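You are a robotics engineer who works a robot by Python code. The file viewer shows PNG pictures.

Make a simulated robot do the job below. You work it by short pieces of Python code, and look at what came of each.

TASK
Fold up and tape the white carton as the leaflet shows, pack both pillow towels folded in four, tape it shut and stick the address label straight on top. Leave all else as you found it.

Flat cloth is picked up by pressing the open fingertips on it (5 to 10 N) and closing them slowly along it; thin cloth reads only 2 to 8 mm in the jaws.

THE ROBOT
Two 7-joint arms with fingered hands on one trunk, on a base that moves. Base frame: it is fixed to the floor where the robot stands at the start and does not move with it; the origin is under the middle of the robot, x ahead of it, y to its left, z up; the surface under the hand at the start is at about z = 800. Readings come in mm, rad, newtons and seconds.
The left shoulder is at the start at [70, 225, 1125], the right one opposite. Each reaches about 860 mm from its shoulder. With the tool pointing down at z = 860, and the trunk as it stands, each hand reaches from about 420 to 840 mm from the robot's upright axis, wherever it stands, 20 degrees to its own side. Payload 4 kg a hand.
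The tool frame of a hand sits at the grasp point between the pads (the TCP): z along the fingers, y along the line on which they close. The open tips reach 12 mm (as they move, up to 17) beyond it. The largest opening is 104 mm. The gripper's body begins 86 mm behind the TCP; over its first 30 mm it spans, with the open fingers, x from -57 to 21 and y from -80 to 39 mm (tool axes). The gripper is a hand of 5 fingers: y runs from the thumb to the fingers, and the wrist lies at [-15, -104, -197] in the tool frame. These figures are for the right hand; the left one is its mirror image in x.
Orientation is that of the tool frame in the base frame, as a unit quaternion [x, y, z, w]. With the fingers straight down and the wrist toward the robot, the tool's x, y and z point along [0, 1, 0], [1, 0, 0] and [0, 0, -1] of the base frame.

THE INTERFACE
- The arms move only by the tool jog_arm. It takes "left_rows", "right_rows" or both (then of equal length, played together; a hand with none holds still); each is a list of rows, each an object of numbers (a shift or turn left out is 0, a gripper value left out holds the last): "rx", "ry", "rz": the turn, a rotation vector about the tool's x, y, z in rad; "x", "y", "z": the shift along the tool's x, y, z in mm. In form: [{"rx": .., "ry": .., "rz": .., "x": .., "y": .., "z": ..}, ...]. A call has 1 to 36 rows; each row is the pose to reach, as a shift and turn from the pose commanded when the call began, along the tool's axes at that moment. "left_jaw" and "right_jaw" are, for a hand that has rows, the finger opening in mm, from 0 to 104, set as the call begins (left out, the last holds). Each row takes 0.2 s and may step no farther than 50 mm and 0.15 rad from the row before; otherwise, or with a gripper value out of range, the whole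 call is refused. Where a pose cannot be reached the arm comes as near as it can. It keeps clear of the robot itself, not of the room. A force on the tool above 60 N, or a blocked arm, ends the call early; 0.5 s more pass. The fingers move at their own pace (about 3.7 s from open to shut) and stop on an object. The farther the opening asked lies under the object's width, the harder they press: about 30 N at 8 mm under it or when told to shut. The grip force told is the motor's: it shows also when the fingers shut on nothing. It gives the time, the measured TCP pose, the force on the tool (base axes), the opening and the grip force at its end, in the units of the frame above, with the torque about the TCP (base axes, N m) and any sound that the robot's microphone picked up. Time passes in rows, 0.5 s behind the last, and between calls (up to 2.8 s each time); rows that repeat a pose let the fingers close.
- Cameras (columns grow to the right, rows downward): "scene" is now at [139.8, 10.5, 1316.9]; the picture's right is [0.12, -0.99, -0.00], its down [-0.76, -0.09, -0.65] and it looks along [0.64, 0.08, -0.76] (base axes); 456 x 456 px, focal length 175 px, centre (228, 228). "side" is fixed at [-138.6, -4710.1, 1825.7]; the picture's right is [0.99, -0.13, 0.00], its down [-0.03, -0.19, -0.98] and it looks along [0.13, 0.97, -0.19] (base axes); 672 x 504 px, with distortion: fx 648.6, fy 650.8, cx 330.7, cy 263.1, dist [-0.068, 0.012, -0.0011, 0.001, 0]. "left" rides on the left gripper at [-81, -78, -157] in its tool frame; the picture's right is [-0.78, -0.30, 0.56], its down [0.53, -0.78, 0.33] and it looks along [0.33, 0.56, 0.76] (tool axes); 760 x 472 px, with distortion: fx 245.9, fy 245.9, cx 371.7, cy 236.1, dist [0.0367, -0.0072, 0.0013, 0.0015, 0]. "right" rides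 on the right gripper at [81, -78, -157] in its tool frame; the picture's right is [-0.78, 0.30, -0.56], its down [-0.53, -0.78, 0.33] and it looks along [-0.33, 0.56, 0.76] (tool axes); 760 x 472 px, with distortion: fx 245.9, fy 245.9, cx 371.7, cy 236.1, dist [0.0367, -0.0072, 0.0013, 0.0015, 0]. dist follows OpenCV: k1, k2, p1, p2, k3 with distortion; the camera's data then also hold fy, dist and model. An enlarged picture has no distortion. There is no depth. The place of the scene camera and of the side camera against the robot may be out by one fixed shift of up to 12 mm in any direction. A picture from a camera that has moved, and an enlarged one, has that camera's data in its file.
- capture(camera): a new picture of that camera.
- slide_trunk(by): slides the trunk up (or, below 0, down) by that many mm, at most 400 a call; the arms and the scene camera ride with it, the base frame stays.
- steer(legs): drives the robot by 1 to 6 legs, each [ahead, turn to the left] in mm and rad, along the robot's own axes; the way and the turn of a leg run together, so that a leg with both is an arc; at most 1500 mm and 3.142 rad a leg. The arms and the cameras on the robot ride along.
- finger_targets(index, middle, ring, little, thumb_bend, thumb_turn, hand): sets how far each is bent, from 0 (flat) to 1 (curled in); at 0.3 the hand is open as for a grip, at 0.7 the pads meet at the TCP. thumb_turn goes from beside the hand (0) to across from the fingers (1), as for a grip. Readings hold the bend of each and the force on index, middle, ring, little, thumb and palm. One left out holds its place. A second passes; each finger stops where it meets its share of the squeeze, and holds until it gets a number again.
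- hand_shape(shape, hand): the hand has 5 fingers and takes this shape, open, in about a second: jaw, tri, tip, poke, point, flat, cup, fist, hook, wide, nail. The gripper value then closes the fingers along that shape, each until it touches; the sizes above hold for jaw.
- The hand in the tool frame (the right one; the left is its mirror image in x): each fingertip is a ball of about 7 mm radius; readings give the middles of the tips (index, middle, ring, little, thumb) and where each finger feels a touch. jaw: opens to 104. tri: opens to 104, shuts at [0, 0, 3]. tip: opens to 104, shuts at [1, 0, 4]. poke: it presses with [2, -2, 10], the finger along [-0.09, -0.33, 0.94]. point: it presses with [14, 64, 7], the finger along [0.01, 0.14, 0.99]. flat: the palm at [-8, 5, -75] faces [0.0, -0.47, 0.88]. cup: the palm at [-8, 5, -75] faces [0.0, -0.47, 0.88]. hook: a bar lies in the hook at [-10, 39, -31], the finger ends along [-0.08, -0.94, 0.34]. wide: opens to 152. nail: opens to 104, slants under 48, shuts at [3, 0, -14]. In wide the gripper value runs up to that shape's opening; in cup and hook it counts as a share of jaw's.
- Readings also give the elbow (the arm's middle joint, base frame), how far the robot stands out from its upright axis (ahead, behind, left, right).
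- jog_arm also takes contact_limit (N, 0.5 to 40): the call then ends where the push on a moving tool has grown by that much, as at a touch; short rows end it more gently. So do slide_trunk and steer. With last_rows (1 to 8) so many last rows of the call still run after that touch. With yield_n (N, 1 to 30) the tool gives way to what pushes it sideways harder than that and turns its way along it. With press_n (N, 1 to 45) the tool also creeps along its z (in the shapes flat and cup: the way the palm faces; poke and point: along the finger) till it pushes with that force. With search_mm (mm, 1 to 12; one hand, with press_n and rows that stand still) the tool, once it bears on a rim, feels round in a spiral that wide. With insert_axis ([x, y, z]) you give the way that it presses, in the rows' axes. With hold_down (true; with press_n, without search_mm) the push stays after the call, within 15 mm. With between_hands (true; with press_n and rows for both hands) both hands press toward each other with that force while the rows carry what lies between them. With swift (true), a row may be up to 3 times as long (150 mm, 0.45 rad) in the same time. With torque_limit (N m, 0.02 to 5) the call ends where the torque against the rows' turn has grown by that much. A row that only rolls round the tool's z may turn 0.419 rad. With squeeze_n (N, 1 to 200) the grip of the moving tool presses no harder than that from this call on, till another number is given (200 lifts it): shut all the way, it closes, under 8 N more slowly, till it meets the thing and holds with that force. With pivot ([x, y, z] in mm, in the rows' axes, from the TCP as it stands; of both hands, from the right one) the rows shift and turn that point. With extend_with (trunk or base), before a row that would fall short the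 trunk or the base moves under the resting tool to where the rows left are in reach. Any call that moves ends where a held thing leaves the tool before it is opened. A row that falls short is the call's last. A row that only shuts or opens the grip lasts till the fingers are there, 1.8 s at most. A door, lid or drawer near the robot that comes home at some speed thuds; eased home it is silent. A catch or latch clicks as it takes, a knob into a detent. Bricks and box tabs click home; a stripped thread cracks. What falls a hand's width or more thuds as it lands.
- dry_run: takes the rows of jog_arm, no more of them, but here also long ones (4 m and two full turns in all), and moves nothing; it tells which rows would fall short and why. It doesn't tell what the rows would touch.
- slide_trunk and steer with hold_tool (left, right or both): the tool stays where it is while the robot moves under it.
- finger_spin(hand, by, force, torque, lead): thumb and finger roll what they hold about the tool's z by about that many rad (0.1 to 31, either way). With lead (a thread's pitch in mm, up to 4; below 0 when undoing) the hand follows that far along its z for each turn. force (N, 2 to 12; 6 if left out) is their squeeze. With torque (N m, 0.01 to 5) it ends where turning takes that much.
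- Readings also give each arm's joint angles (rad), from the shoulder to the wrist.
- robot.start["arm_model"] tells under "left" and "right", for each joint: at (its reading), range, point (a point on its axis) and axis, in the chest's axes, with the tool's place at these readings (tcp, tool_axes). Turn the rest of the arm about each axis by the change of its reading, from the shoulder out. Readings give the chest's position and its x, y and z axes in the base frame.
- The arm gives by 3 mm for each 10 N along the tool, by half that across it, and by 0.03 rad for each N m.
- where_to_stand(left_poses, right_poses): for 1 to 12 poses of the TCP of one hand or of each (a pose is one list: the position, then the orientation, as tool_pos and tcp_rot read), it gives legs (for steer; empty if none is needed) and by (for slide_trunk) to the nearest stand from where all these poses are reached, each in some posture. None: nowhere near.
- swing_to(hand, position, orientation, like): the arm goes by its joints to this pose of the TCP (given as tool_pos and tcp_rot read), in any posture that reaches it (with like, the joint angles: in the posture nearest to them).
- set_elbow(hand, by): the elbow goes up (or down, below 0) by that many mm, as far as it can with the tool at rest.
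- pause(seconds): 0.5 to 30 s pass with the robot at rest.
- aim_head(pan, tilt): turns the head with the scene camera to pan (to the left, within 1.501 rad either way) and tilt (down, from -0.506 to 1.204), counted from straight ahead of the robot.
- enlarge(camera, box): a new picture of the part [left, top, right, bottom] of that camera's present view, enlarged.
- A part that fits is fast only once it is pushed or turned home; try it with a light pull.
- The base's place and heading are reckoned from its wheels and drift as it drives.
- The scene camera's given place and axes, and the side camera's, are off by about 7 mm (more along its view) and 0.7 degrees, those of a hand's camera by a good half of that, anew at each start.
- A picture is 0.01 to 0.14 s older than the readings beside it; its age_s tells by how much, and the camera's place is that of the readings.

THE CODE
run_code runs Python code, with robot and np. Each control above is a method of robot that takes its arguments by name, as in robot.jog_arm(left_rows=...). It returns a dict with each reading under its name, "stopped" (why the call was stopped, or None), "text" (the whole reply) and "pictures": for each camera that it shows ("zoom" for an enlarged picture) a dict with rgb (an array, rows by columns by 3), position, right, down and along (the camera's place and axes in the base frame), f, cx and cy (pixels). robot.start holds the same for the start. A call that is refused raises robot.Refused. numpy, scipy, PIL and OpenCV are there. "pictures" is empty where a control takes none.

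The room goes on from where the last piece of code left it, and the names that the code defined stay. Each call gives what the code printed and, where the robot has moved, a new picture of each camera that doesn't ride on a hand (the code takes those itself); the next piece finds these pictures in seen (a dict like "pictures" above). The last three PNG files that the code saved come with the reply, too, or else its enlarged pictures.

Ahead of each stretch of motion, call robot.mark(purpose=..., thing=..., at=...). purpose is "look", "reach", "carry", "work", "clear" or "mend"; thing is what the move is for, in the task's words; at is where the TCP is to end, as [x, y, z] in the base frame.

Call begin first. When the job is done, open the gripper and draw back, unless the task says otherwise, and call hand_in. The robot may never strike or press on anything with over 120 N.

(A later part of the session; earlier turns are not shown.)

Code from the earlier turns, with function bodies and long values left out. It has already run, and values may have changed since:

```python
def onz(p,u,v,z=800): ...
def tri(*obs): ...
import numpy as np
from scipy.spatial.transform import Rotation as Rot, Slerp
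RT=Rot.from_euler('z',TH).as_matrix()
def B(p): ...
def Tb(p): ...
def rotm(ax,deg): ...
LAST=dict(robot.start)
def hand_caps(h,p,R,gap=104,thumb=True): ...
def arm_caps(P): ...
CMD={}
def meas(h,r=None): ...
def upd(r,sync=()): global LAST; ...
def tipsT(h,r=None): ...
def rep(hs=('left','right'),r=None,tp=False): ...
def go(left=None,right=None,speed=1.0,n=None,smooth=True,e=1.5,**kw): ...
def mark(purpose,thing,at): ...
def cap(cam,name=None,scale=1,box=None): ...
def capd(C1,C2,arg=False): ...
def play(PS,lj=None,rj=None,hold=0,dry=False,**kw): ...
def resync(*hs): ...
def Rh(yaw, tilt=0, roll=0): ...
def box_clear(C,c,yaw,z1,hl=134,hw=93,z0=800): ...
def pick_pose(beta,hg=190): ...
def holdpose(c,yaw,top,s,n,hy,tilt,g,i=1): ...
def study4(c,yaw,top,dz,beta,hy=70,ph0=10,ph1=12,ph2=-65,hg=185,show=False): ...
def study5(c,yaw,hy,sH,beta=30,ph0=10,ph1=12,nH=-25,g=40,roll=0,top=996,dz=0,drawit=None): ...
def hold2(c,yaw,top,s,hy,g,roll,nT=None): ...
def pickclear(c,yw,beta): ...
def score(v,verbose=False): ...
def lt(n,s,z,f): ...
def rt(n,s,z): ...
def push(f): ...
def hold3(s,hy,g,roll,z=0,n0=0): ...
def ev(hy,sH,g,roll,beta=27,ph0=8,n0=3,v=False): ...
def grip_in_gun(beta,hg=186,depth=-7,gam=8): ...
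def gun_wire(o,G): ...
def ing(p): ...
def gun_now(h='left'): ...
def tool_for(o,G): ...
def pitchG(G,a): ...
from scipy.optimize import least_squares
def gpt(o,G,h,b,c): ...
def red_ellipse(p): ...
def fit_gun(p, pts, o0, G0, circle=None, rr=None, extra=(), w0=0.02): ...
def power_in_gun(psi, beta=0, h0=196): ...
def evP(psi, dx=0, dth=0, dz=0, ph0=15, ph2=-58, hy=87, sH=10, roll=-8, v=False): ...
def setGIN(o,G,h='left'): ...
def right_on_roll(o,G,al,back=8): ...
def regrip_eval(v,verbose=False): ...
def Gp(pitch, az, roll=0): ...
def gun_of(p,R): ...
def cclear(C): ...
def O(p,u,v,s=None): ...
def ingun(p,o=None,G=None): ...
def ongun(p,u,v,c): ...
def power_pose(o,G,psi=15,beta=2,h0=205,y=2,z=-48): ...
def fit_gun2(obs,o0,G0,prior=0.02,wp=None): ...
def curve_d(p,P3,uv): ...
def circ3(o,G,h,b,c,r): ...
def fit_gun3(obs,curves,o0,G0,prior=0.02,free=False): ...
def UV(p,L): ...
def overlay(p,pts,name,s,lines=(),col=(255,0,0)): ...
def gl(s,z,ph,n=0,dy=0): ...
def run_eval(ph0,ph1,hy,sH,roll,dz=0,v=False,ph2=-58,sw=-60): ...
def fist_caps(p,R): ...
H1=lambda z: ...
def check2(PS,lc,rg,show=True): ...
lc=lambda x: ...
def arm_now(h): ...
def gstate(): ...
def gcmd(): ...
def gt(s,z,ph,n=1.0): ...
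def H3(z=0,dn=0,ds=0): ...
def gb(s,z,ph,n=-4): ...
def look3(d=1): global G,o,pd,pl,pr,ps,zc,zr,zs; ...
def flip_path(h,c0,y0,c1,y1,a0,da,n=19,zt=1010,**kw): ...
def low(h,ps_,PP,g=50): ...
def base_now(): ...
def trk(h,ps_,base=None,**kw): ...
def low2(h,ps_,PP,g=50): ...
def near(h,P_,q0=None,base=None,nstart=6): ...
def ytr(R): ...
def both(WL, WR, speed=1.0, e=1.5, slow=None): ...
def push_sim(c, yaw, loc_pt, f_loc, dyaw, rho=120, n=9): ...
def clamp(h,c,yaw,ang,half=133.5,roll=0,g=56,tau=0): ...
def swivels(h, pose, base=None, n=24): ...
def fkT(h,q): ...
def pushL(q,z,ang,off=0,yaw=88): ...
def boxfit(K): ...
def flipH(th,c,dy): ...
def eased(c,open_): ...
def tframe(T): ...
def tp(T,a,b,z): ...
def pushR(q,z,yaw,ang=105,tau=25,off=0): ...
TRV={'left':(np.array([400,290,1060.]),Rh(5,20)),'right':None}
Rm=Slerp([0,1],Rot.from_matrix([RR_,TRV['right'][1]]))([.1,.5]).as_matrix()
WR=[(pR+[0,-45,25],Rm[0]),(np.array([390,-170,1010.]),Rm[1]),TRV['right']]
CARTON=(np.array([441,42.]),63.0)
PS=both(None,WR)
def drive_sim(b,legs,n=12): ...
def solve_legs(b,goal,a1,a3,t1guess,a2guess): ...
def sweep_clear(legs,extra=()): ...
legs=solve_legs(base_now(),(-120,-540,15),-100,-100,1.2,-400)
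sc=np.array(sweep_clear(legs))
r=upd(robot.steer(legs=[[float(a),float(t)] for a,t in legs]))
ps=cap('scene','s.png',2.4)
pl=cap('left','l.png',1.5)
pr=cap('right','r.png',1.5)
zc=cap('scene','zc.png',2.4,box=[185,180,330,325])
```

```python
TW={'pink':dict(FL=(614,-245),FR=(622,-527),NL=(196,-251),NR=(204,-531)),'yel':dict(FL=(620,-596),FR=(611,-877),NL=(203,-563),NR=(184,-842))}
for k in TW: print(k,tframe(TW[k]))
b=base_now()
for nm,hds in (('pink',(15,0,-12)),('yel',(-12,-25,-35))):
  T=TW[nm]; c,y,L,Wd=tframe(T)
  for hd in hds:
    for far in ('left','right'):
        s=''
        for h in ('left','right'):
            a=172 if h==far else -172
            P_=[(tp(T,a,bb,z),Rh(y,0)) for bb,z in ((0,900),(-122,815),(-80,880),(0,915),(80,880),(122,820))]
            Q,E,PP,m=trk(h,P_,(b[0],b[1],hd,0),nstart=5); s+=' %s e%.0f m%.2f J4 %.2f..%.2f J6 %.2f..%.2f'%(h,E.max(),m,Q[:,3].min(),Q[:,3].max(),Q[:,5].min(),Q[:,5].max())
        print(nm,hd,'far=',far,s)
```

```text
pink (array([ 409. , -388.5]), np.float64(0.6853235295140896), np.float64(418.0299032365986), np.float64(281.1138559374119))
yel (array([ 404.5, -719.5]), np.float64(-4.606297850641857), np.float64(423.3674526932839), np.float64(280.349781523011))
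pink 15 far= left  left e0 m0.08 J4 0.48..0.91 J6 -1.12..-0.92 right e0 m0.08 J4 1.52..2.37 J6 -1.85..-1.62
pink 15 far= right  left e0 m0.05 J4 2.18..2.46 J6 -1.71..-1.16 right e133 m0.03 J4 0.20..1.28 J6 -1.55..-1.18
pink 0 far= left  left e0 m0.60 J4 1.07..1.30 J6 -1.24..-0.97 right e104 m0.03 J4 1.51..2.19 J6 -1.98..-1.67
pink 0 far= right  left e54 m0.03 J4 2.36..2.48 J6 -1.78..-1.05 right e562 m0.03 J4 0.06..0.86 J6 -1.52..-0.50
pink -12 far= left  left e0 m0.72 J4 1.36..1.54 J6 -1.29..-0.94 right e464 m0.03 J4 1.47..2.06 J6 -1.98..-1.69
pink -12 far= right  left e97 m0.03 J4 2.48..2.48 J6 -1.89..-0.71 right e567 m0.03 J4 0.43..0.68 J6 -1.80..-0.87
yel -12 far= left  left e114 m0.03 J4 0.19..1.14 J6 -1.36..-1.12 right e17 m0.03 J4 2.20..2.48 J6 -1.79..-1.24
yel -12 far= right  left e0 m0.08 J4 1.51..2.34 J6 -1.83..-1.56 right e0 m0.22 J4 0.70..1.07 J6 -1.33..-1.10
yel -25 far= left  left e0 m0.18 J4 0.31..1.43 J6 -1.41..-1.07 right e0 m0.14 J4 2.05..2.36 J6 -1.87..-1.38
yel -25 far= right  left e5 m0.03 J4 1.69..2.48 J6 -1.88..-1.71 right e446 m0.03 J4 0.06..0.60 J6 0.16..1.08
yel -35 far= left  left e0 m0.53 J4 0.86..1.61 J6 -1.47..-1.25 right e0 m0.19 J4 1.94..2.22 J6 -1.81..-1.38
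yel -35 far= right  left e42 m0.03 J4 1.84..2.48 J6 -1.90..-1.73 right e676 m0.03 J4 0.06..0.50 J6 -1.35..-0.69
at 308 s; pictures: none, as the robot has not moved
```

```python
T=TW['pink']; c,y,L,Wd=tframe(T)
HV={'left':(tp(T,167,-120,865),Rh(y,0)),'right':(tp(T,-167,-120,865),Rh(y+8,0))}
pL,RL_=CMD['left']; pR,RR_=CMD['right']
WL=[(np.array([480,-390,985.]),Rh(6,6)),HV['left']]; WR=[(np.array([330,-600,975.]),Rh(14,6)),HV['right']]
PS=both(WL,WR)
def chk(PS,g=56):
    out={}
    for h in PS:
        Q,E,PP,m=near(h,PS[h],LAST[h+'_joint angles']); out[h]=PP; print(h,'err',E.max().round(1),'m',round(m,2),'low',low2(h,PS[h],PP,g),Q[-1].round(2).tolist())
    if len(PS)==2: print('gap',min(round(capd(hand_caps('left',*a,g)+arm_caps(P),hand_caps('right',*b_,g)+arm_caps(P2))) for a,b_,P,P2 in zip(PS['left'],PS['right'],out['left'],out['right'])))
    r=play(PS,dry=True); return 'every row' in r['text']
if chk(PS):
    mark('reach','pillow towel (pink)',HV['left'][0])
    play(PS); rep()
    ps=cap('scene','s.png',2.4); pl=cap('left','l.png',1.5); pr=cap('right','r.png',1.5)
```

```text
left err 0.0 m 0.17 low (54, 10, 4) [1.42, -0.23, -1.5, 0.67, 0.96, -1.03, 0.79]
right err 76.3 m 0.03 low (54, 10, 4) [-1.12, 2.54, 0.94, 2.48, 0.91, -1.15, 2.13]
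gap 45
dry 11 rows: right hand would fall short: row 7, 8, 9, 10, 11 (row 7: joint 4 at its end (1 is at the shoulder); short by 23.0 mm and 0.017 rad; another posture of the arm reaches the last pose; with extend_with the robot looks for a place from which the rows are in reach)
at 308 s; pictures: scene, side
```

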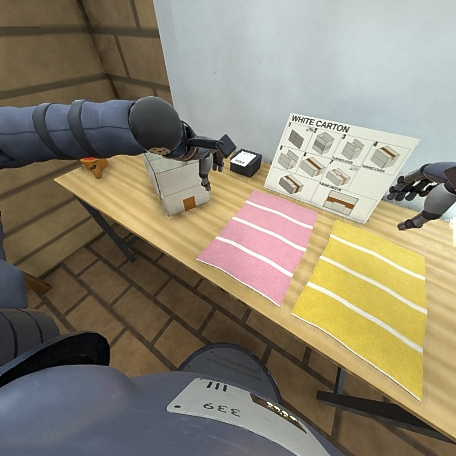

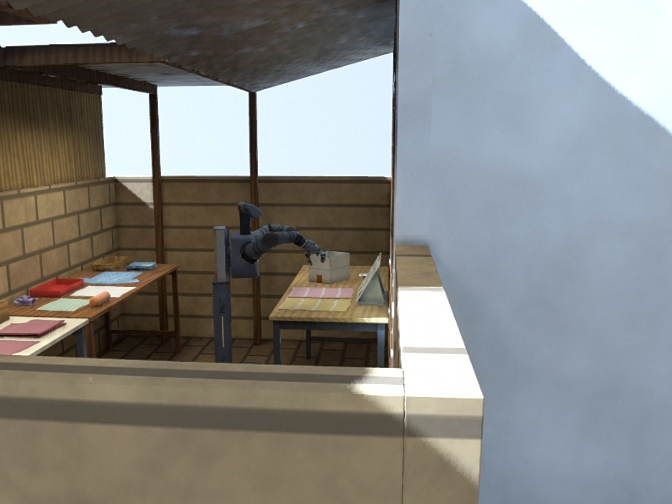

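```python
HV['right']=(tp(T,-167,-120,858),Rh(y+8,0))
WR=[(np.array([345,-505,935.]),Rh(12,4)),HV['right']]; WL=[(np.array([500,-420,940.]),Rh(4,4)),HV['left']]
PS=both(WL,WR); chk(PS)
arc=((-120,815),(-100,865),(-45,910),(30,912),(95,870),(122,820))
PS2=both(WL+[(tp(T,167,bb,z),Rh(y,0)) for bb,z in arc],WR+[(tp(T,-167,bb,z),Rh(y+8,0)) for bb,z in arc]); chk(PS2)
```

```text
left err 0.0 m 0.17 low (54, 10, 4) [1.42, -0.23, -1.49, 0.67, 0.95, -1.03, 0.78]
right err 79.7 m 0.03 low (48, 10, 4) [-1.12, 2.54, 0.92, 2.48, 0.88, -1.13, 2.14]
gap 30
dry 11 rows: right hand would fall short: row 7, 8, 9, 10, 11 (row 7: joint 1, 2 at its end (1 is at the shoulder); short by 16.0 mm and 0.017 rad; another posture of the arm reaches the last pose; with extend_with the robot looks for a place from which the rows are in reach)
left err 0.0 m 0.15 low (10, 19, 4) [1.28, 0.25, -1.32, 0.87, 0.99, -0.92, 0.43]
right err 318.8 m 0.03 low (10, 19, 4) [-1.12, 2.54, 0.96, 2.31, 0.82, -0.69, 2.12]
gap -36
dry 20 rows: right hand would fall short: row 7, 8, 9, 10, 11, 12, 13, 14, 15, 16, 17, 18, 19, 20 (row 7: joint 1, 2 at its end (1 is at the shoulder); short by 19.0 mm and 0.017 rad; another posture of the arm reaches the last pose; with extend_with the robot looks for a place from which the rows are in reach)
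at 308 s; pictures: scene, side
```

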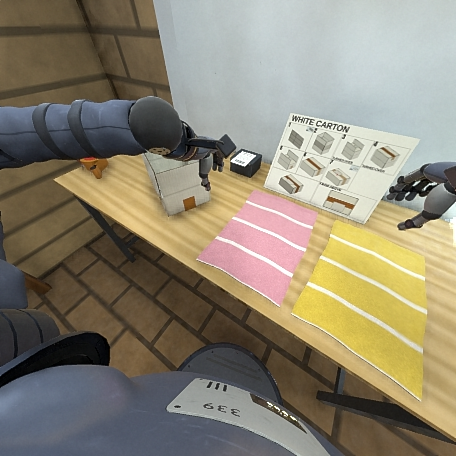

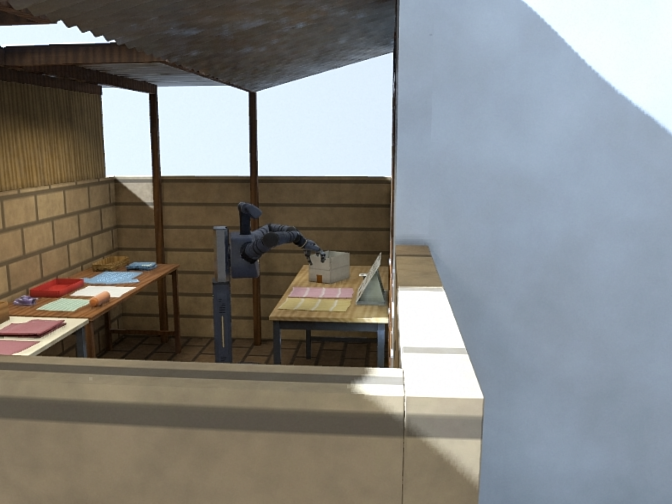

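```python
def scan_fold(T,hd,far,yl,yr,dz=0,show=True):
    c,y,L,Wd=tframe(T); R_={}; s=''
    for h in ('left','right'):
        a=167 if h==far else -167
        P_=[(tp(T,a,bb,z),Rh(y+(yl if h=='left' else yr),0)) for bb,z in ((-120,860),)+arc]
        Q,E,PP,m=trk(h,P_,(b[0],b[1],hd,dz),q0=np.array([1.4,0.7,-1.4,1.6,1.2,-1.2,0.8])); R_[h]=(P_,PP,Q)
        s+=' %s e%.0f m%.2f J4 %.2f..%.2f J6 %.2f..%.2f'%(h,E.max(),m,Q[:,3].min(),Q[:,3].max(),Q[:,5].min(),Q[:,5].max())
    g=min(round(capd(hand_caps('left',*a,56)+arm_caps(P),hand_caps('right',*b_,56)+arm_caps(P2))) for a,b_,P,P2 in zip(R_['left'][0],R_['right'][0],R_['left'][1],R_['right'][1]))
    if show: print(hd,far,yl,yr,s,'gap',g)
    return R_
for hd in (15,22,28,35):
    for yl,yr in ((0,0),(0,15)): scan_fold(TW['pink'],hd,'right',yl,yr)
for hd in (-12,-5,0): scan_fold(TW['yel'],hd,'right',0,0)
for hd in (-30,-38,-45): scan_fold(TW['yel'],hd,'left',0,0); scan_fold(TW['yel'],hd,'left',-15,0)
```

```text
15 right 0 0  left e0 m0.06 J4 2.17..2.45 J6 -1.73..-1.15 right e204 m0.03 J4 0.06..1.34 J6 -1.36..-1.00 gap 102
15 right 0 15  left e0 m0.06 J4 2.17..2.45 J6 -1.73..-1.15 right e19 m0.04 J4 0.22..1.36 J6 -1.23..-0.88 gap 109
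22 right 0 0  left e0 m0.16 J4 2.09..2.35 J6 -1.67..-1.14 right e0 m0.06 J4 0.12..1.49 J6 -1.41..-1.02 gap 94
22 right 0 15  left e0 m0.16 J4 2.09..2.35 J6 -1.67..-1.14 right e0 m0.29 J4 0.52..1.50 J6 -1.27..-1.02 gap 100
28 right 0 0  left e0 m0.25 J4 2.02..2.27 J6 -1.62..-1.13 right e0 m0.43 J4 0.67..1.60 J6 -1.45..-1.22 gap 84
28 right 0 15  left e0 m0.25 J4 2.02..2.27 J6 -1.62..-1.13 right e0 m0.53 J4 0.80..1.61 J6 -1.31..-1.08 gap 88
35 right 0 0  left e0 m0.28 J4 1.94..2.17 J6 -1.56..-1.12 right e0 m0.52 J4 0.94..1.71 J6 -1.49..-1.26 gap 68
35 right 0 15  left e0 m0.28 J4 1.94..2.17 J6 -1.56..-1.12 right e0 m0.66 J4 1.03..1.72 J6 -1.34..-1.07 gap 72
-12 right 0 0  left e0 m0.08 J4 1.51..2.33 J6 -1.82..-1.67 right e0 m0.28 J4 0.75..1.11 J6 -1.18..-0.92 gap -23
-5 right 0 0  left e80 m0.03 J4 1.47..2.25 J6 -1.98..-1.62 right e0 m0.51 J4 0.99..1.28 J6 -1.23..-0.94 gap -16
0 right 0 0  left e205 m0.03 J4 1.46..2.19 J6 -1.98..-1.60 right e0 m0.66 J4 1.13..1.39 J6 -1.26..-0.94 gap -13
-30 left 0 0  left e0 m0.45 J4 0.72..1.55 J6 -1.43..-1.20 right e0 m0.24 J4 1.98..2.27 J6 -1.60..-1.24 gap 85
-30 left -15 0  left e0 m0.55 J4 0.83..1.55 J6 -1.28..-1.08 right e0 m0.24 J4 1.98..2.27 J6 -1.60..-1.24 gap 90
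-38 left 0 0  left e0 m0.54 J4 1.00..1.68 J6 -1.46..-1.23 right e0 m0.22 J4 1.89..2.16 J6 -1.54..-1.20 gap 68
-38 left -15 0  left e0 m0.69 J4 1.08..1.69 J6 -1.32..-1.05 right e0 m0.22 J4 1.89..2.16 J6 -1.54..-1.20 gap 71
-45 left 0 0  left e0 m0.52 J4 1.18..1.78 J6 -1.49..-1.20 right e0 m0.12 J4 1.82..2.06 J6 -1.49..-1.17 gap 51
-45 left -15 0  left e0 m0.67 J4 1.25..1.79 J6 -1.34..-1.01 right e0 m0.12 J4 1.82..2.06 J6 -1.49..-1.17 gap 53
at 308 s; pictures: none, as the robot has not moved
```

```python
mark('reach','pillow towel (pink)',[576,-506,865])
r=upd(robot.steer(legs=[[0,float(np.radians(27.5-base_now()[2]))]])); resync(); b=base_now(); print(np.round(b,1))
ps=cap('scene','s.png',2.4)
HV={'right':(tp(T,167,-120,875),Rh(y+5,0)),'left':(tp(T,-167,-120,865),Rh(y,0))}
Q,E,PP,m=trk('right',[HV['right']],q0=np.array([1.4,0.7,-1.4,1.6,1.2,-1.2,0.8])); qR=Q[0]; print(qR.round(2),E,PP[0][3].round())
q0=np.array(LAST['right_joint angles']); CLf=hand_caps('left',*meas('left'),56)+arm_now('left')
for t in np.linspace(0,1,9):
    p,R,P=fkT('right',q0+(qR-q0)*t); C=hand_caps('right',p,R,56)+arm_caps(P)
    print(p.round(),P[3].round(),round(capd(C,CLf)),round(min(min(a[2],b_[2])-r for a,b_,r in C)),round(max(max(a[0],b_[0])+r for a,b_,r in C)))
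```

```text
[-124.3 -548.    27.     1. ]
[ 1.4  0.8 -1.5  1.6  0.8 -1.3  1.2] [0.] [ 352. -817. 1083.]
[ 409. -529. 1059.] [ 262. -928. 1252.] 211 1041 477
[ 473. -610. 1062.] [ 230. -969. 1225.] 287 1044 534
[ 511. -677. 1041.] [ 210. -994. 1183.] 337 1024 565
[ 532. -712.  998.] [  207. -1002.  1133.] 337 984 588
[ 545. -708.  946.] [ 221. -990. 1086.] 337 930 604
[ 552. -668.  900.] [ 249. -962. 1052.] 337 882 615
[ 557. -610.  871.] [ 286. -920. 1038.] 337 852 621
[ 563. -551.  862.] [ 323. -870. 1049.] 337 846 628
[ 577. -506.  875.] [ 352. -817. 1083.] 312 864 643
at 309 s; pictures: scene, side, s.png
```

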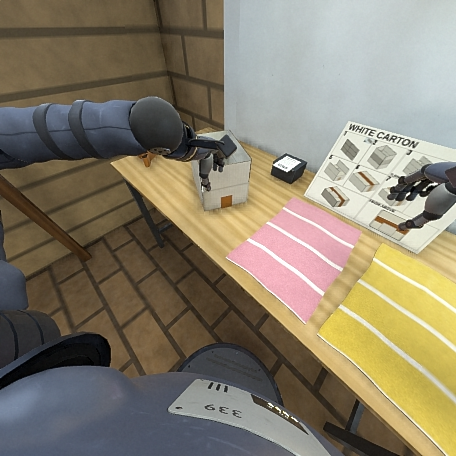

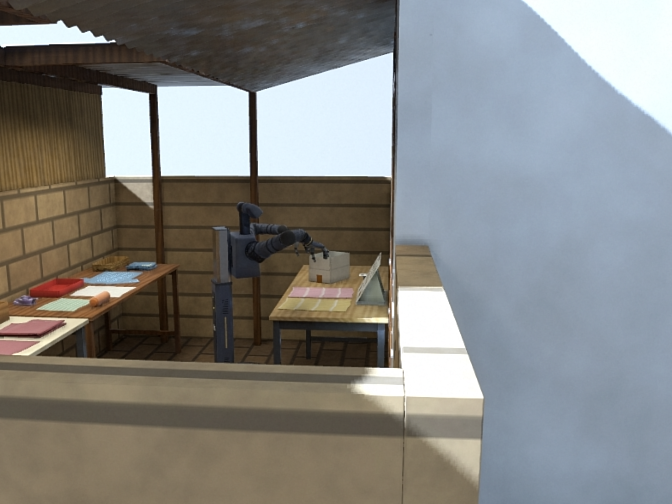

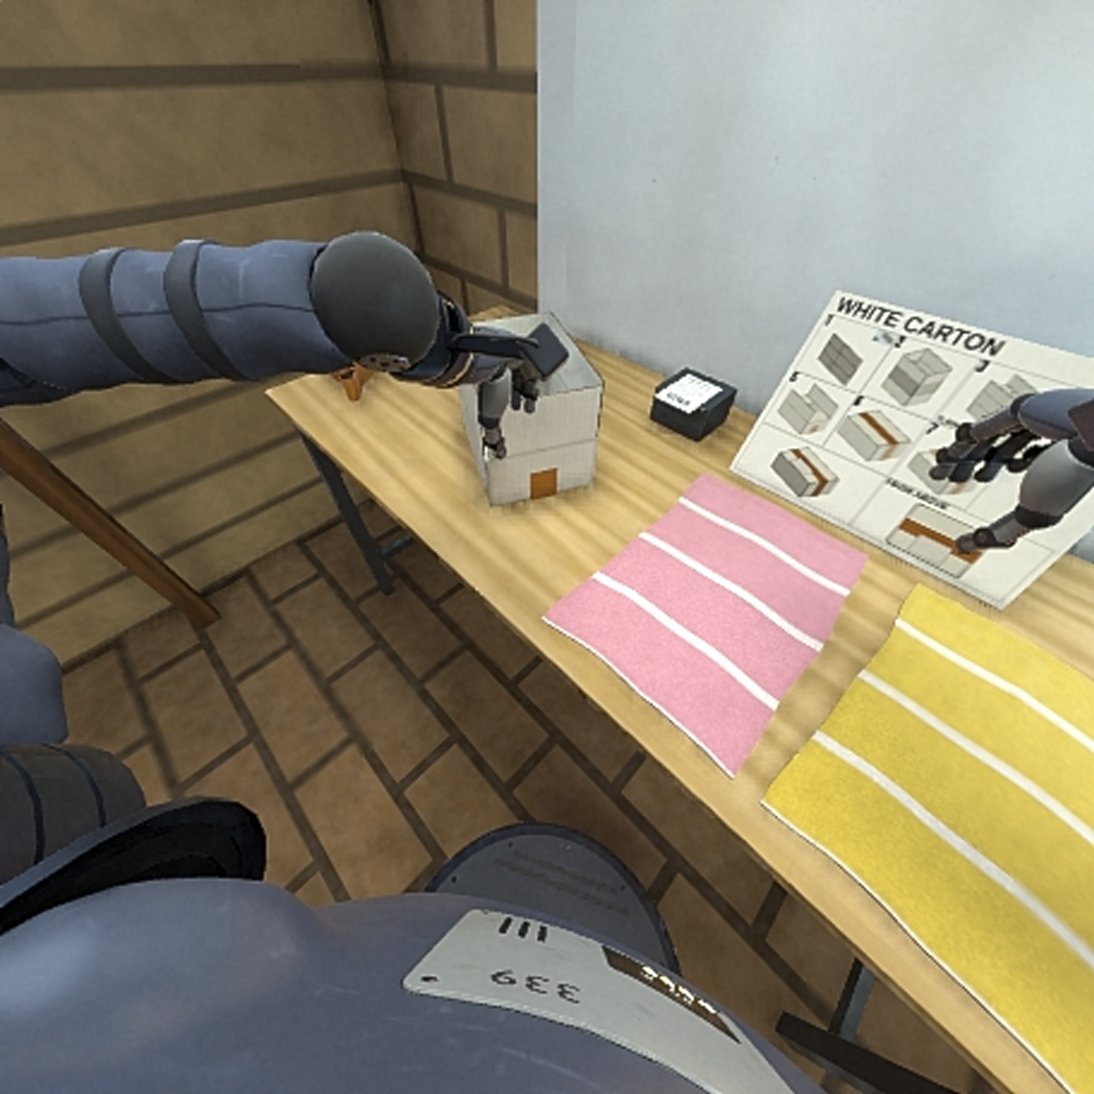

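```python
def swing(h,pose,like):
    r=robot.swing_to(hand=h,position=B(pose[0]).tolist(),orientation=Rot.from_matrix(RT@pose[1]).as_quat().tolist(),like=[float(x) for x in like]); upd(r); CMD[h]=pose; return r
swing('right',HV['right'],qR)
PS=both([(np.array([275,-380,950.]),Rh(10,4)),HV['left']],None)
if chk(PS):
    mark('reach','pillow towel (pink)',HV['left'][0]); play(PS)
rep()
ps=cap('scene','s.png',2.4); pl=cap('left','l.png',1.5); pr=cap('right','r.png',1.5)
```

```text
left err 0.0 m 0.26 low (54, 10, 4) [1.55, -0.03, -1.78, 2.08, 0.81, -1.49, 1.74]
dry 11 rows: every row is in reach
t 316.1 stopped: None chest z 1124.6 {}
  left tcp [ 243.8 -510.7  864.6] err [ 0.4 -0.2 -0.4] aerr 0.004 F [-1.5 -1.1  2.6] M [0.16, 0.1, 0.14] gap 56.6 grip 0.1 ff [0.0, 0.0, 0.0, 0.0, 0.0, 0.0]
    q [1.56, -0.03, -1.77, 2.08, 0.82, -1.49, 1.74] elb [ 142. -192. 1116.]
  right tcp [ 577.6 -506.4  874.9] err [ 0.2  0.1 -0.1] aerr 0.007 F [ 0.6 -0.6  0.7] M [0.11, 0.5, 0.1] gap 55.9 grip 0.0 ff [0.0, 0.0, 0.0, 0.0, 0.1, 0.0]
    q [1.33, 0.83, -1.39, 1.59, 0.82, -1.32, 1.2] elb [ 350. -816. 1072.]
  >> left joints allow a turn about the tool's z of: [3.316, -1.222]
  >> stops so far: 1, the hardest at 68 N
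at 316 s; pictures: scene, side, s.png, l.png, r.png
```

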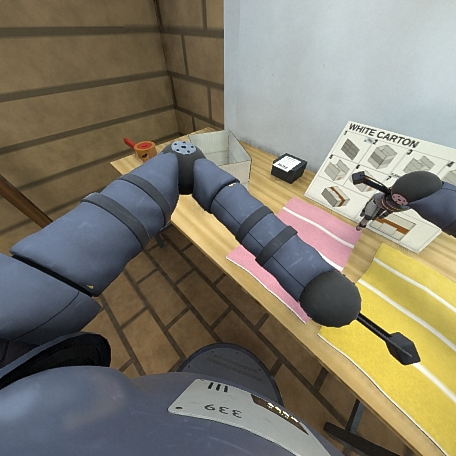

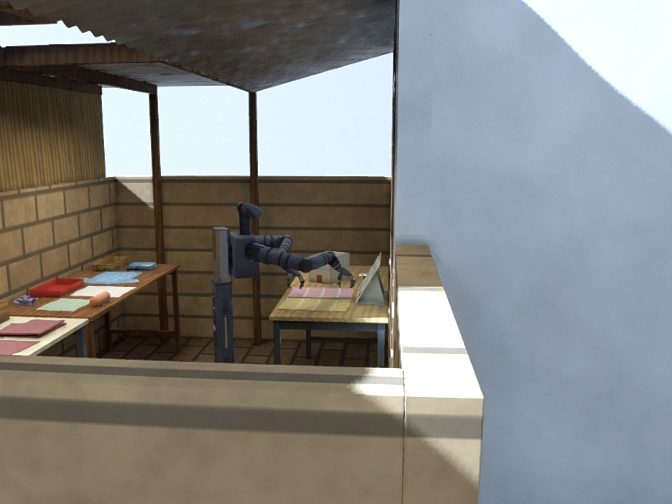

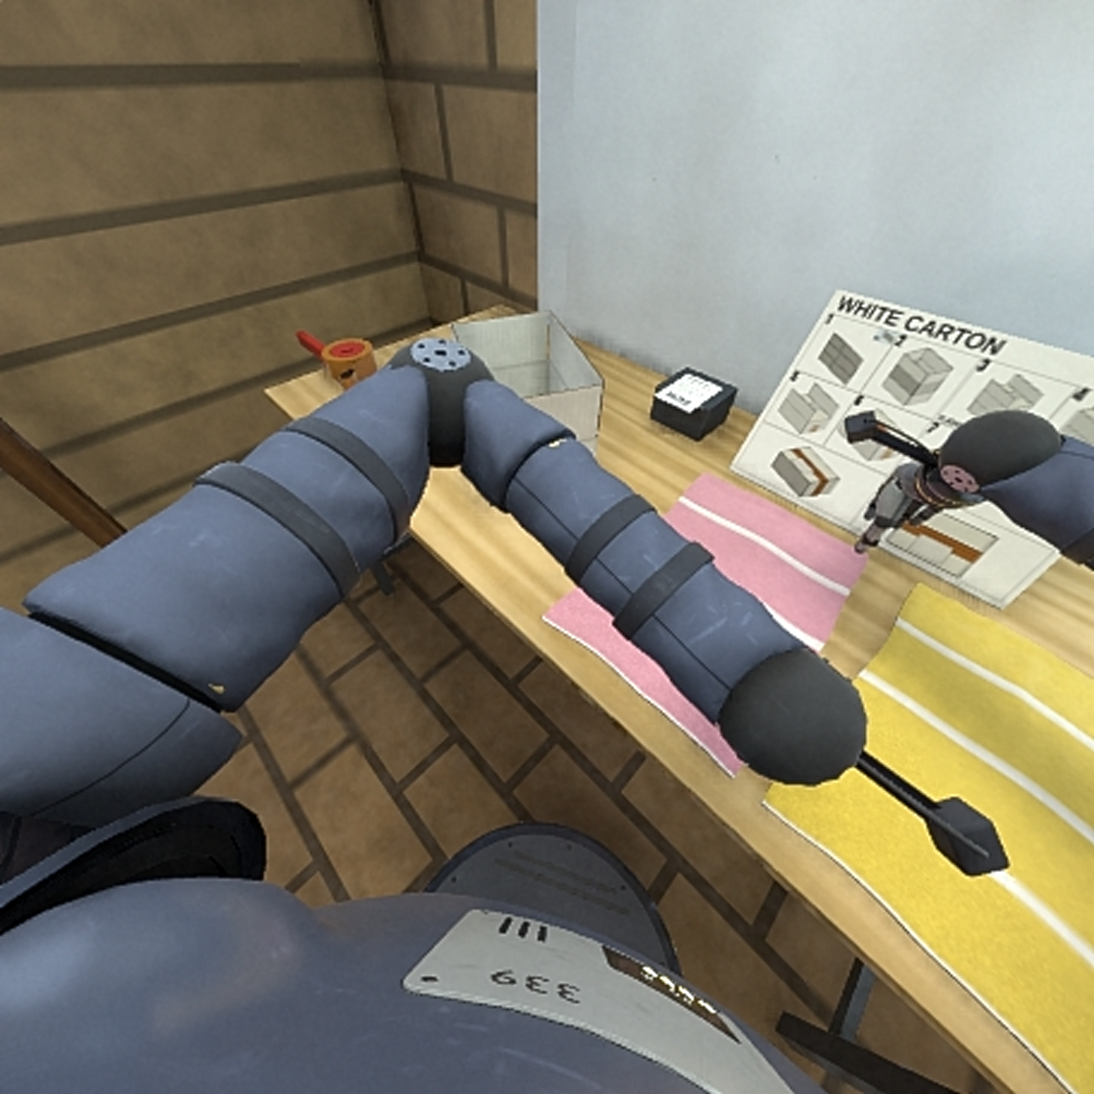

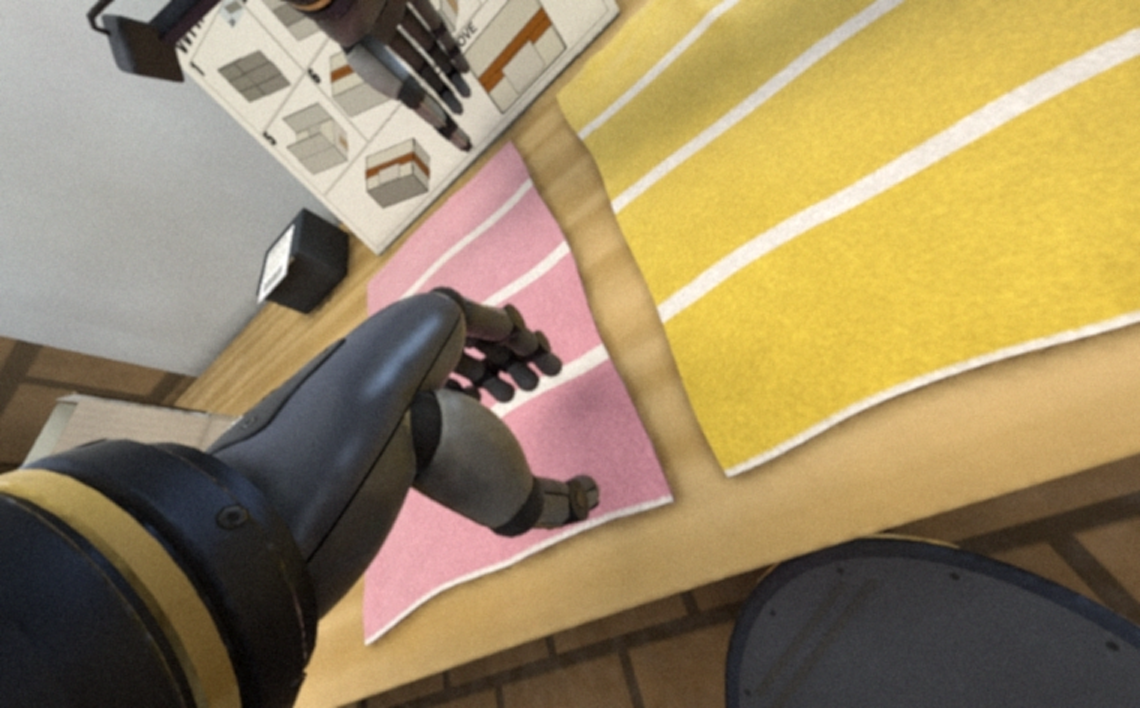

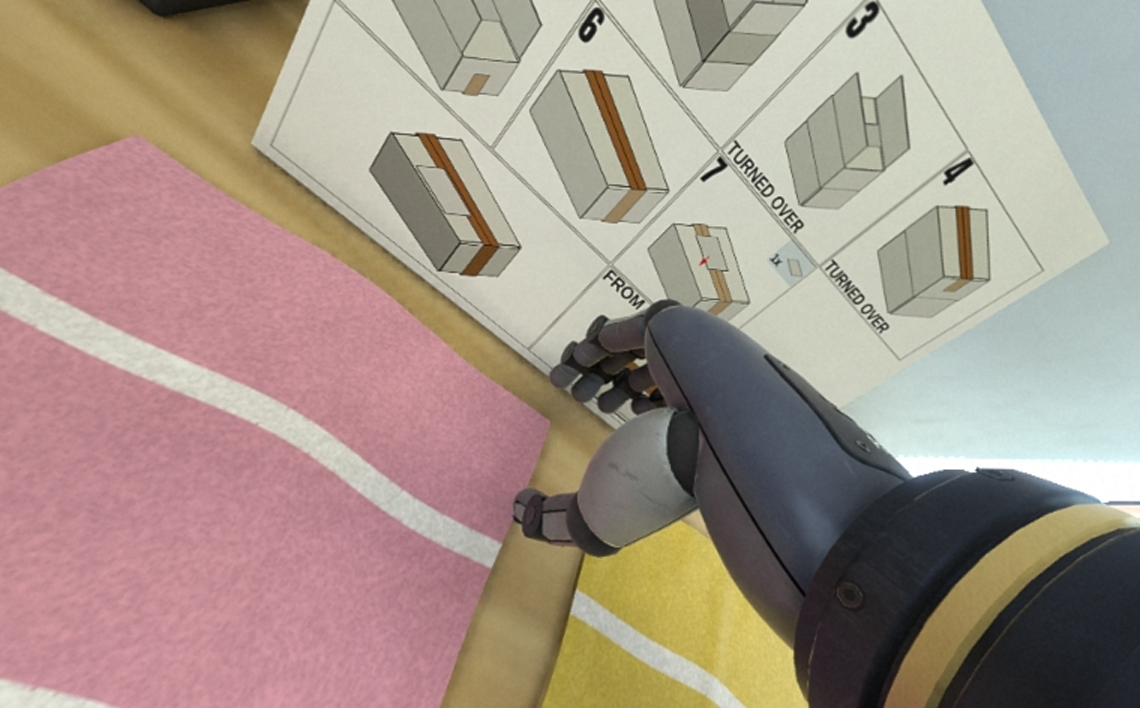

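```python
print('NR',tri(O(pl,673,501),O(ps,733,777)),onz(*O(pl,673,501),805).round(1),'edge',onz(*O(pl,610,358),805).round(1),'near edge',onz(*O(pl,560,543),805).round(1),'NL',tri(O(pl,365,644),O(ps,542,619)),onz(*O(pl,365,644),805).round())
print('FR',tri(O(pr,550,422),O(ps,868,555),O(pl,511,140)),onz(*O(pr,550,422),805).round(1),'edge',onz(*O(pr,497,555),805).round(1),'far edge',onz(*O(pr,480,372),805).round(1),'FL',tri(O(pr,135,136),O(ps,701,474)),onz(*O(pr,135,136),805).round())
print('leaf',onz(*O(pr,253,147),801).round(),onz(*O(pr,545,377),801).round())
print(tipsT('left').round(),tipsT('right').round())
```

```text
NR (array([ 198.9, -532.2,  808.6]), [1.1, 1.1]) [ 198.5 -531.8  805. ] edge [ 296.4 -532.6  805. ] near edge [ 201.9 -454.4  805. ] NL (array([ 194.1, -254.7,  804. ]), [0.4, 0.4]) [ 194. -257.  805.]
FR (array([ 622.7, -529.6,  804.4]), [0.5, 1.0, 0.7]) [ 622.1 -529.8  805. ] edge [ 530.1 -533.7  805. ] far edge [ 621.5 -465.7  805. ] FL (array([ 621.5, -242.7,  793.9]), [0.0, 0.0]) [ 616. -251.  805.]
leaf [ 658. -276.  801.] [ 654. -512.  801.]
[[ 280. -516.  861.]
 [ 279. -499.  861.]
 [ 279. -484.  865.]
 [ 281. -466.  877.]
 [ 208. -511.  862.]] [[ 612. -497.  870.]
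 [ 613. -514.  871.]
 [ 617. -531.  875.]
 [ 620. -545.  886.]
 [ 542. -509.  872.]]
at 316 s; pictures: none, as the robot has not moved
```

```python
PL={'left':(np.array([243,-514,817.]),Rh(0.5,0)),'right':(np.array([578,-511,817.]),Rh(1,0))}
mark('reach','pillow towel (pink)',PL['left'][0])
go(left=[PL['left']],right=[PL['right']],n=4); rep()
def still(hs,n): return {h:[CMD[h]]*n for h in hs}
play(still(('left','right'),3),press_n=7); rep(tp=True)
pl=cap('left','l.png',1.5); pr=cap('right','r.png',1.5)
```

```text
t 317.4 stopped: None chest z 1126.7 {}
  left tcp [ 242.9 -513.5  817.1] err [-0.1  0.5  0.1] aerr 0.006 F [-3.  -1.1  1.2] M [0.24, -0.36, 0.15] gap 56.6 grip 0.0 ff [0.0, 0.0, 0.0, 0.1, 0.1, 0.0]
    q [1.39, -0.03, -1.83, 2.03, 0.65, -1.5, 1.71] elb [ 136. -194. 1064.]
  right tcp [ 578.1 -510.9  816.7] err [ 0.1  0.1 -0.3] aerr 0.003 F [ 1.6 -1.2  1.8] M [0.1, 0.57, 0.11] gap 55.9 grip 0.1 ff [0.0, 0.0, 0.0, 0.1, 0.1, 0.1]
    q [1.23, 0.8, -1.42, 1.54, 0.72, -1.27, 1.32] elb [ 348. -809. 1049.]
  >> left joints allow a turn about the tool's z of: [1.047, -1.222]
  >> right joints allow a turn about the tool's z of: [1.745, -2.269]
  >> stops so far: 1, the hardest at 68 N
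t 318.3 stopped: None chest z 1126.8 {}
  left tcp [ 243.  -513.7  814. ] err [-0.6 -0.6  1.5] aerr 0.007 F [-2.  -2.1  4.9] M [0.38, -0.13, 0.26] gap 56.4 grip 0.0 ff [0.0, 0.0, 0.0, 0.1, 0.0, 0.0]
    q [1.39, -0.03, -1.83, 2.02, 0.64, -1.5, 1.71] elb [ 136. -194. 1062.]
    tips [[278.8, -518.7, 810.6], [277.5, -502.7, 810.6], [278.1, -486.7, 814.4], [280.5, -469.2, 826.2], [207.0, -513.9, 810.9]]
  right tcp [ 578.1 -510.6  814.2] err [ 0.5 -0.7  1. ] aerr 0.003 F [ 1.7 -2.2  3.4] M [0.37, 0.6, 0.01] gap 56.0 grip 0.2 ff [0.1, 0.0, 0.1, 0.1, 0.0, 0.1]
    q [1.23, 0.79, -1.42, 1.54, 0.71, -1.26, 1.32] elb [ 348. -808. 1047.]
    tips [[612.9, -503.7, 809.8], [613.3, -521.1, 810.3], [615.3, -537.7, 814.0], [617.1, -552.5, 825.5], [542.3, -510.6, 811.1]]
  >> left joints allow a turn about the tool's z of: [1.047, -1.222]
  >> right joints allow a turn about the tool's z of: [1.745, -2.094]
  >> stops so far: 1, the hardest at 68 N
at 318 s; pictures: scene, side, l.png, r.png
```

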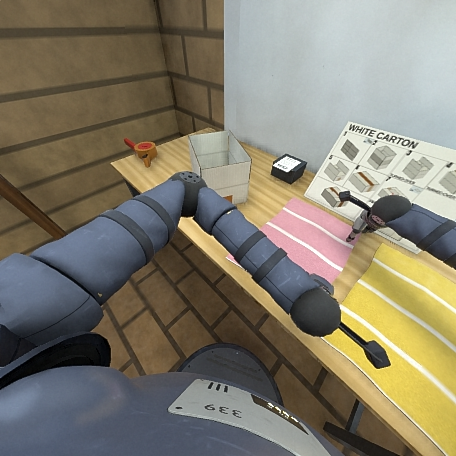

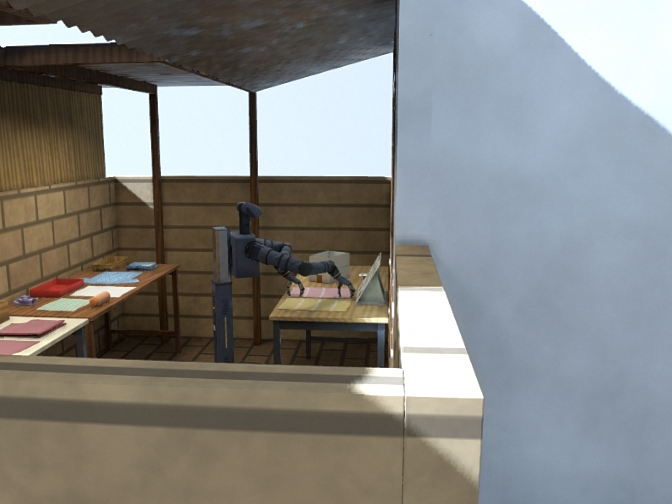

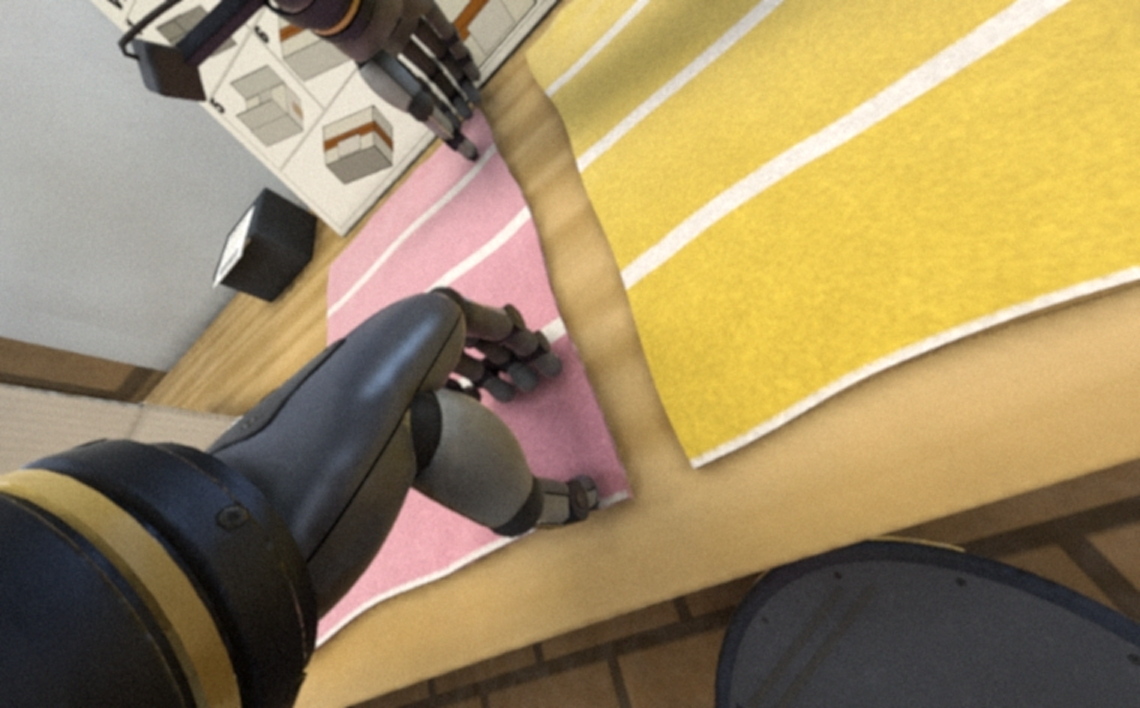

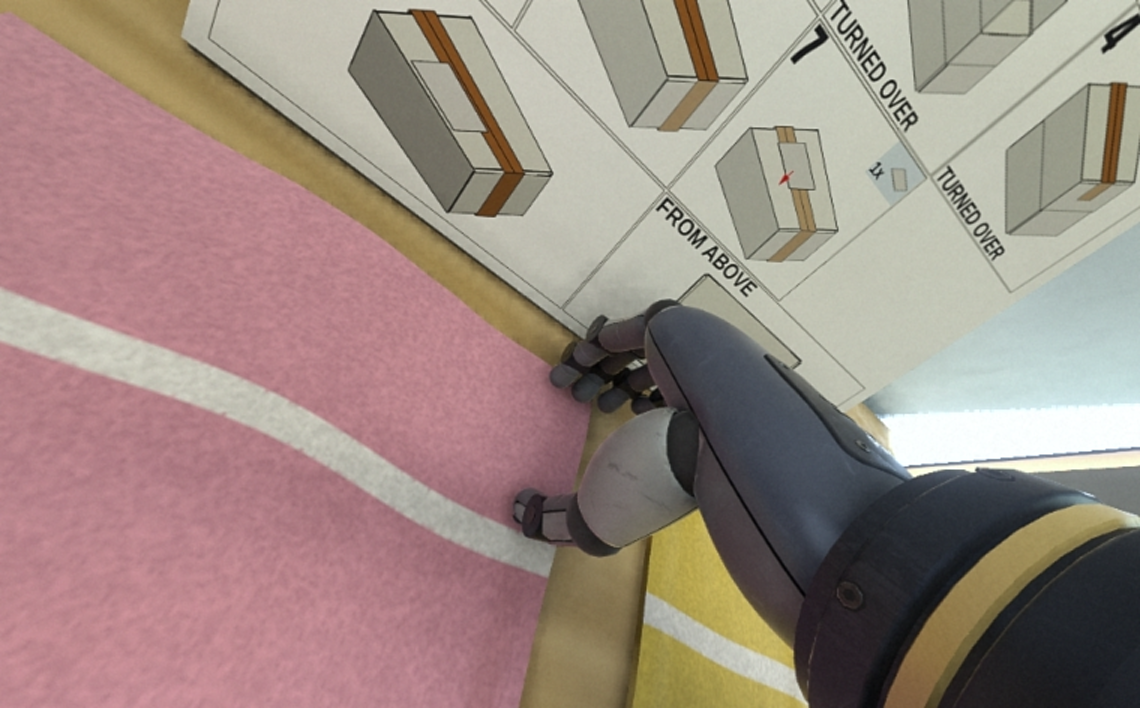

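```python
mark('work','pillow towel (pink)',CMD['left'][0])
play(still(('left','right'),4),press_n=8); rep(tp=True)
ok=all(sum(LAST[h+'_finger forces'])>3 or Tb(LAST[h+'_contact_force'])[2]>6.5 for h in ('left','right'))
if ok:
    play(still(('left','right'),12),press_n=8,lj=0,rj=0); rep(tp=True)
pl=cap('left','l.png',1.5); pr=cap('right','r.png',1.5)
```

```text
t 319.2 stopped: None chest z 1126.8 {}
  left tcp [ 243.3 -514.   813.9] err [-1.  -0.2  2.2] aerr 0.008 F [-3.2 -0.6  7.3] M [0.28, -0.41, 0.23] gap 55.8 grip 0.1 ff [0.0, 0.0, 0.1, 0.0, 0.0, 0.1]
    q [1.39, -0.03, -1.84, 2.02, 0.64, -1.5, 1.71] elb [ 137. -195. 1061.]
    tips [[279.1, -518.9, 810.6], [278.1, -503.2, 809.2], [278.4, -487.0, 814.4], [280.7, -469.5, 826.3], [207.3, -514.1, 810.7]]
  right tcp [ 577.9 -510.2  813.2] err [ 0.5 -0.8  2.5] aerr 0.002 F [ 1.8 -2.6  8.2] M [0.31, 0.59, 0.08] gap 56.1 grip 0.0 ff [0.0, 0.1, 0.0, 0.0, 0.1, 0.0]
    q [1.23, 0.79, -1.42, 1.54, 0.7, -1.26, 1.33] elb [ 347. -809. 1046.]
    tips [[612.7, -503.3, 808.9], [613.1, -520.7, 809.3], [615.2, -537.4, 813.1], [616.9, -552.2, 824.6], [542.1, -510.2, 810.1]]
  >> left joints allow a turn about the tool's z of: [1.047, -1.222]
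  >> right joints allow a turn about the tool's z of: [1.745, -2.094]
  >> stops so far: 1, the hardest at 68 N
t 325.0 stopped: None chest z 1126.8 {}
  left tcp [ 243.9 -513.9  813.2] err [0.3 0.2 2.3] aerr 0.014 F [1.1 0.6 7.8] M [-0.04, -0.63, 0.07] gap 12.8 grip 29.7 ff [0.0, 0.1, 0.1, 0.0, 0.0, 0.0]
    q [1.38, -0.03, -1.84, 2.02, 0.62, -1.49, 1.71] elb [ 135. -194. 1060.]
    tips [[268.1, -520.4, 809.2], [267.0, -502.3, 811.0], [260.3, -486.8, 813.9], [261.5, -471.0, 825.3], [252.5, -514.1, 813.1]]
  right tcp [ 575.  -509.7  812.2] err [-1.1 -0.5  2.4] aerr 0.005 F [-3.5 -1.8  8. ] M [0.23, 0.6, 0.12] gap 0.0 grip 29.7 ff [0.0, 0.0, 0.0, 0.1, 0.1, 0.0]
    q [1.22, 0.79, -1.42, 1.54, 0.71, -1.26, 1.33] elb [ 347. -809. 1046.]
    tips [[573.1, -504.0, 809.3], [571.8, -521.9, 810.7], [576.3, -537.2, 811.2], [577.0, -552.9, 823.6], [559.0, -510.7, 810.6]]
  >> left joints allow a turn about the tool's z of: [1.047, -1.222]
  >> right joints allow a turn about the tool's z of: [1.745, -2.094]
  >> stops so far: 1, the hardest at 68 N
at 325 s; pictures: scene, side, l.png, r.png
```

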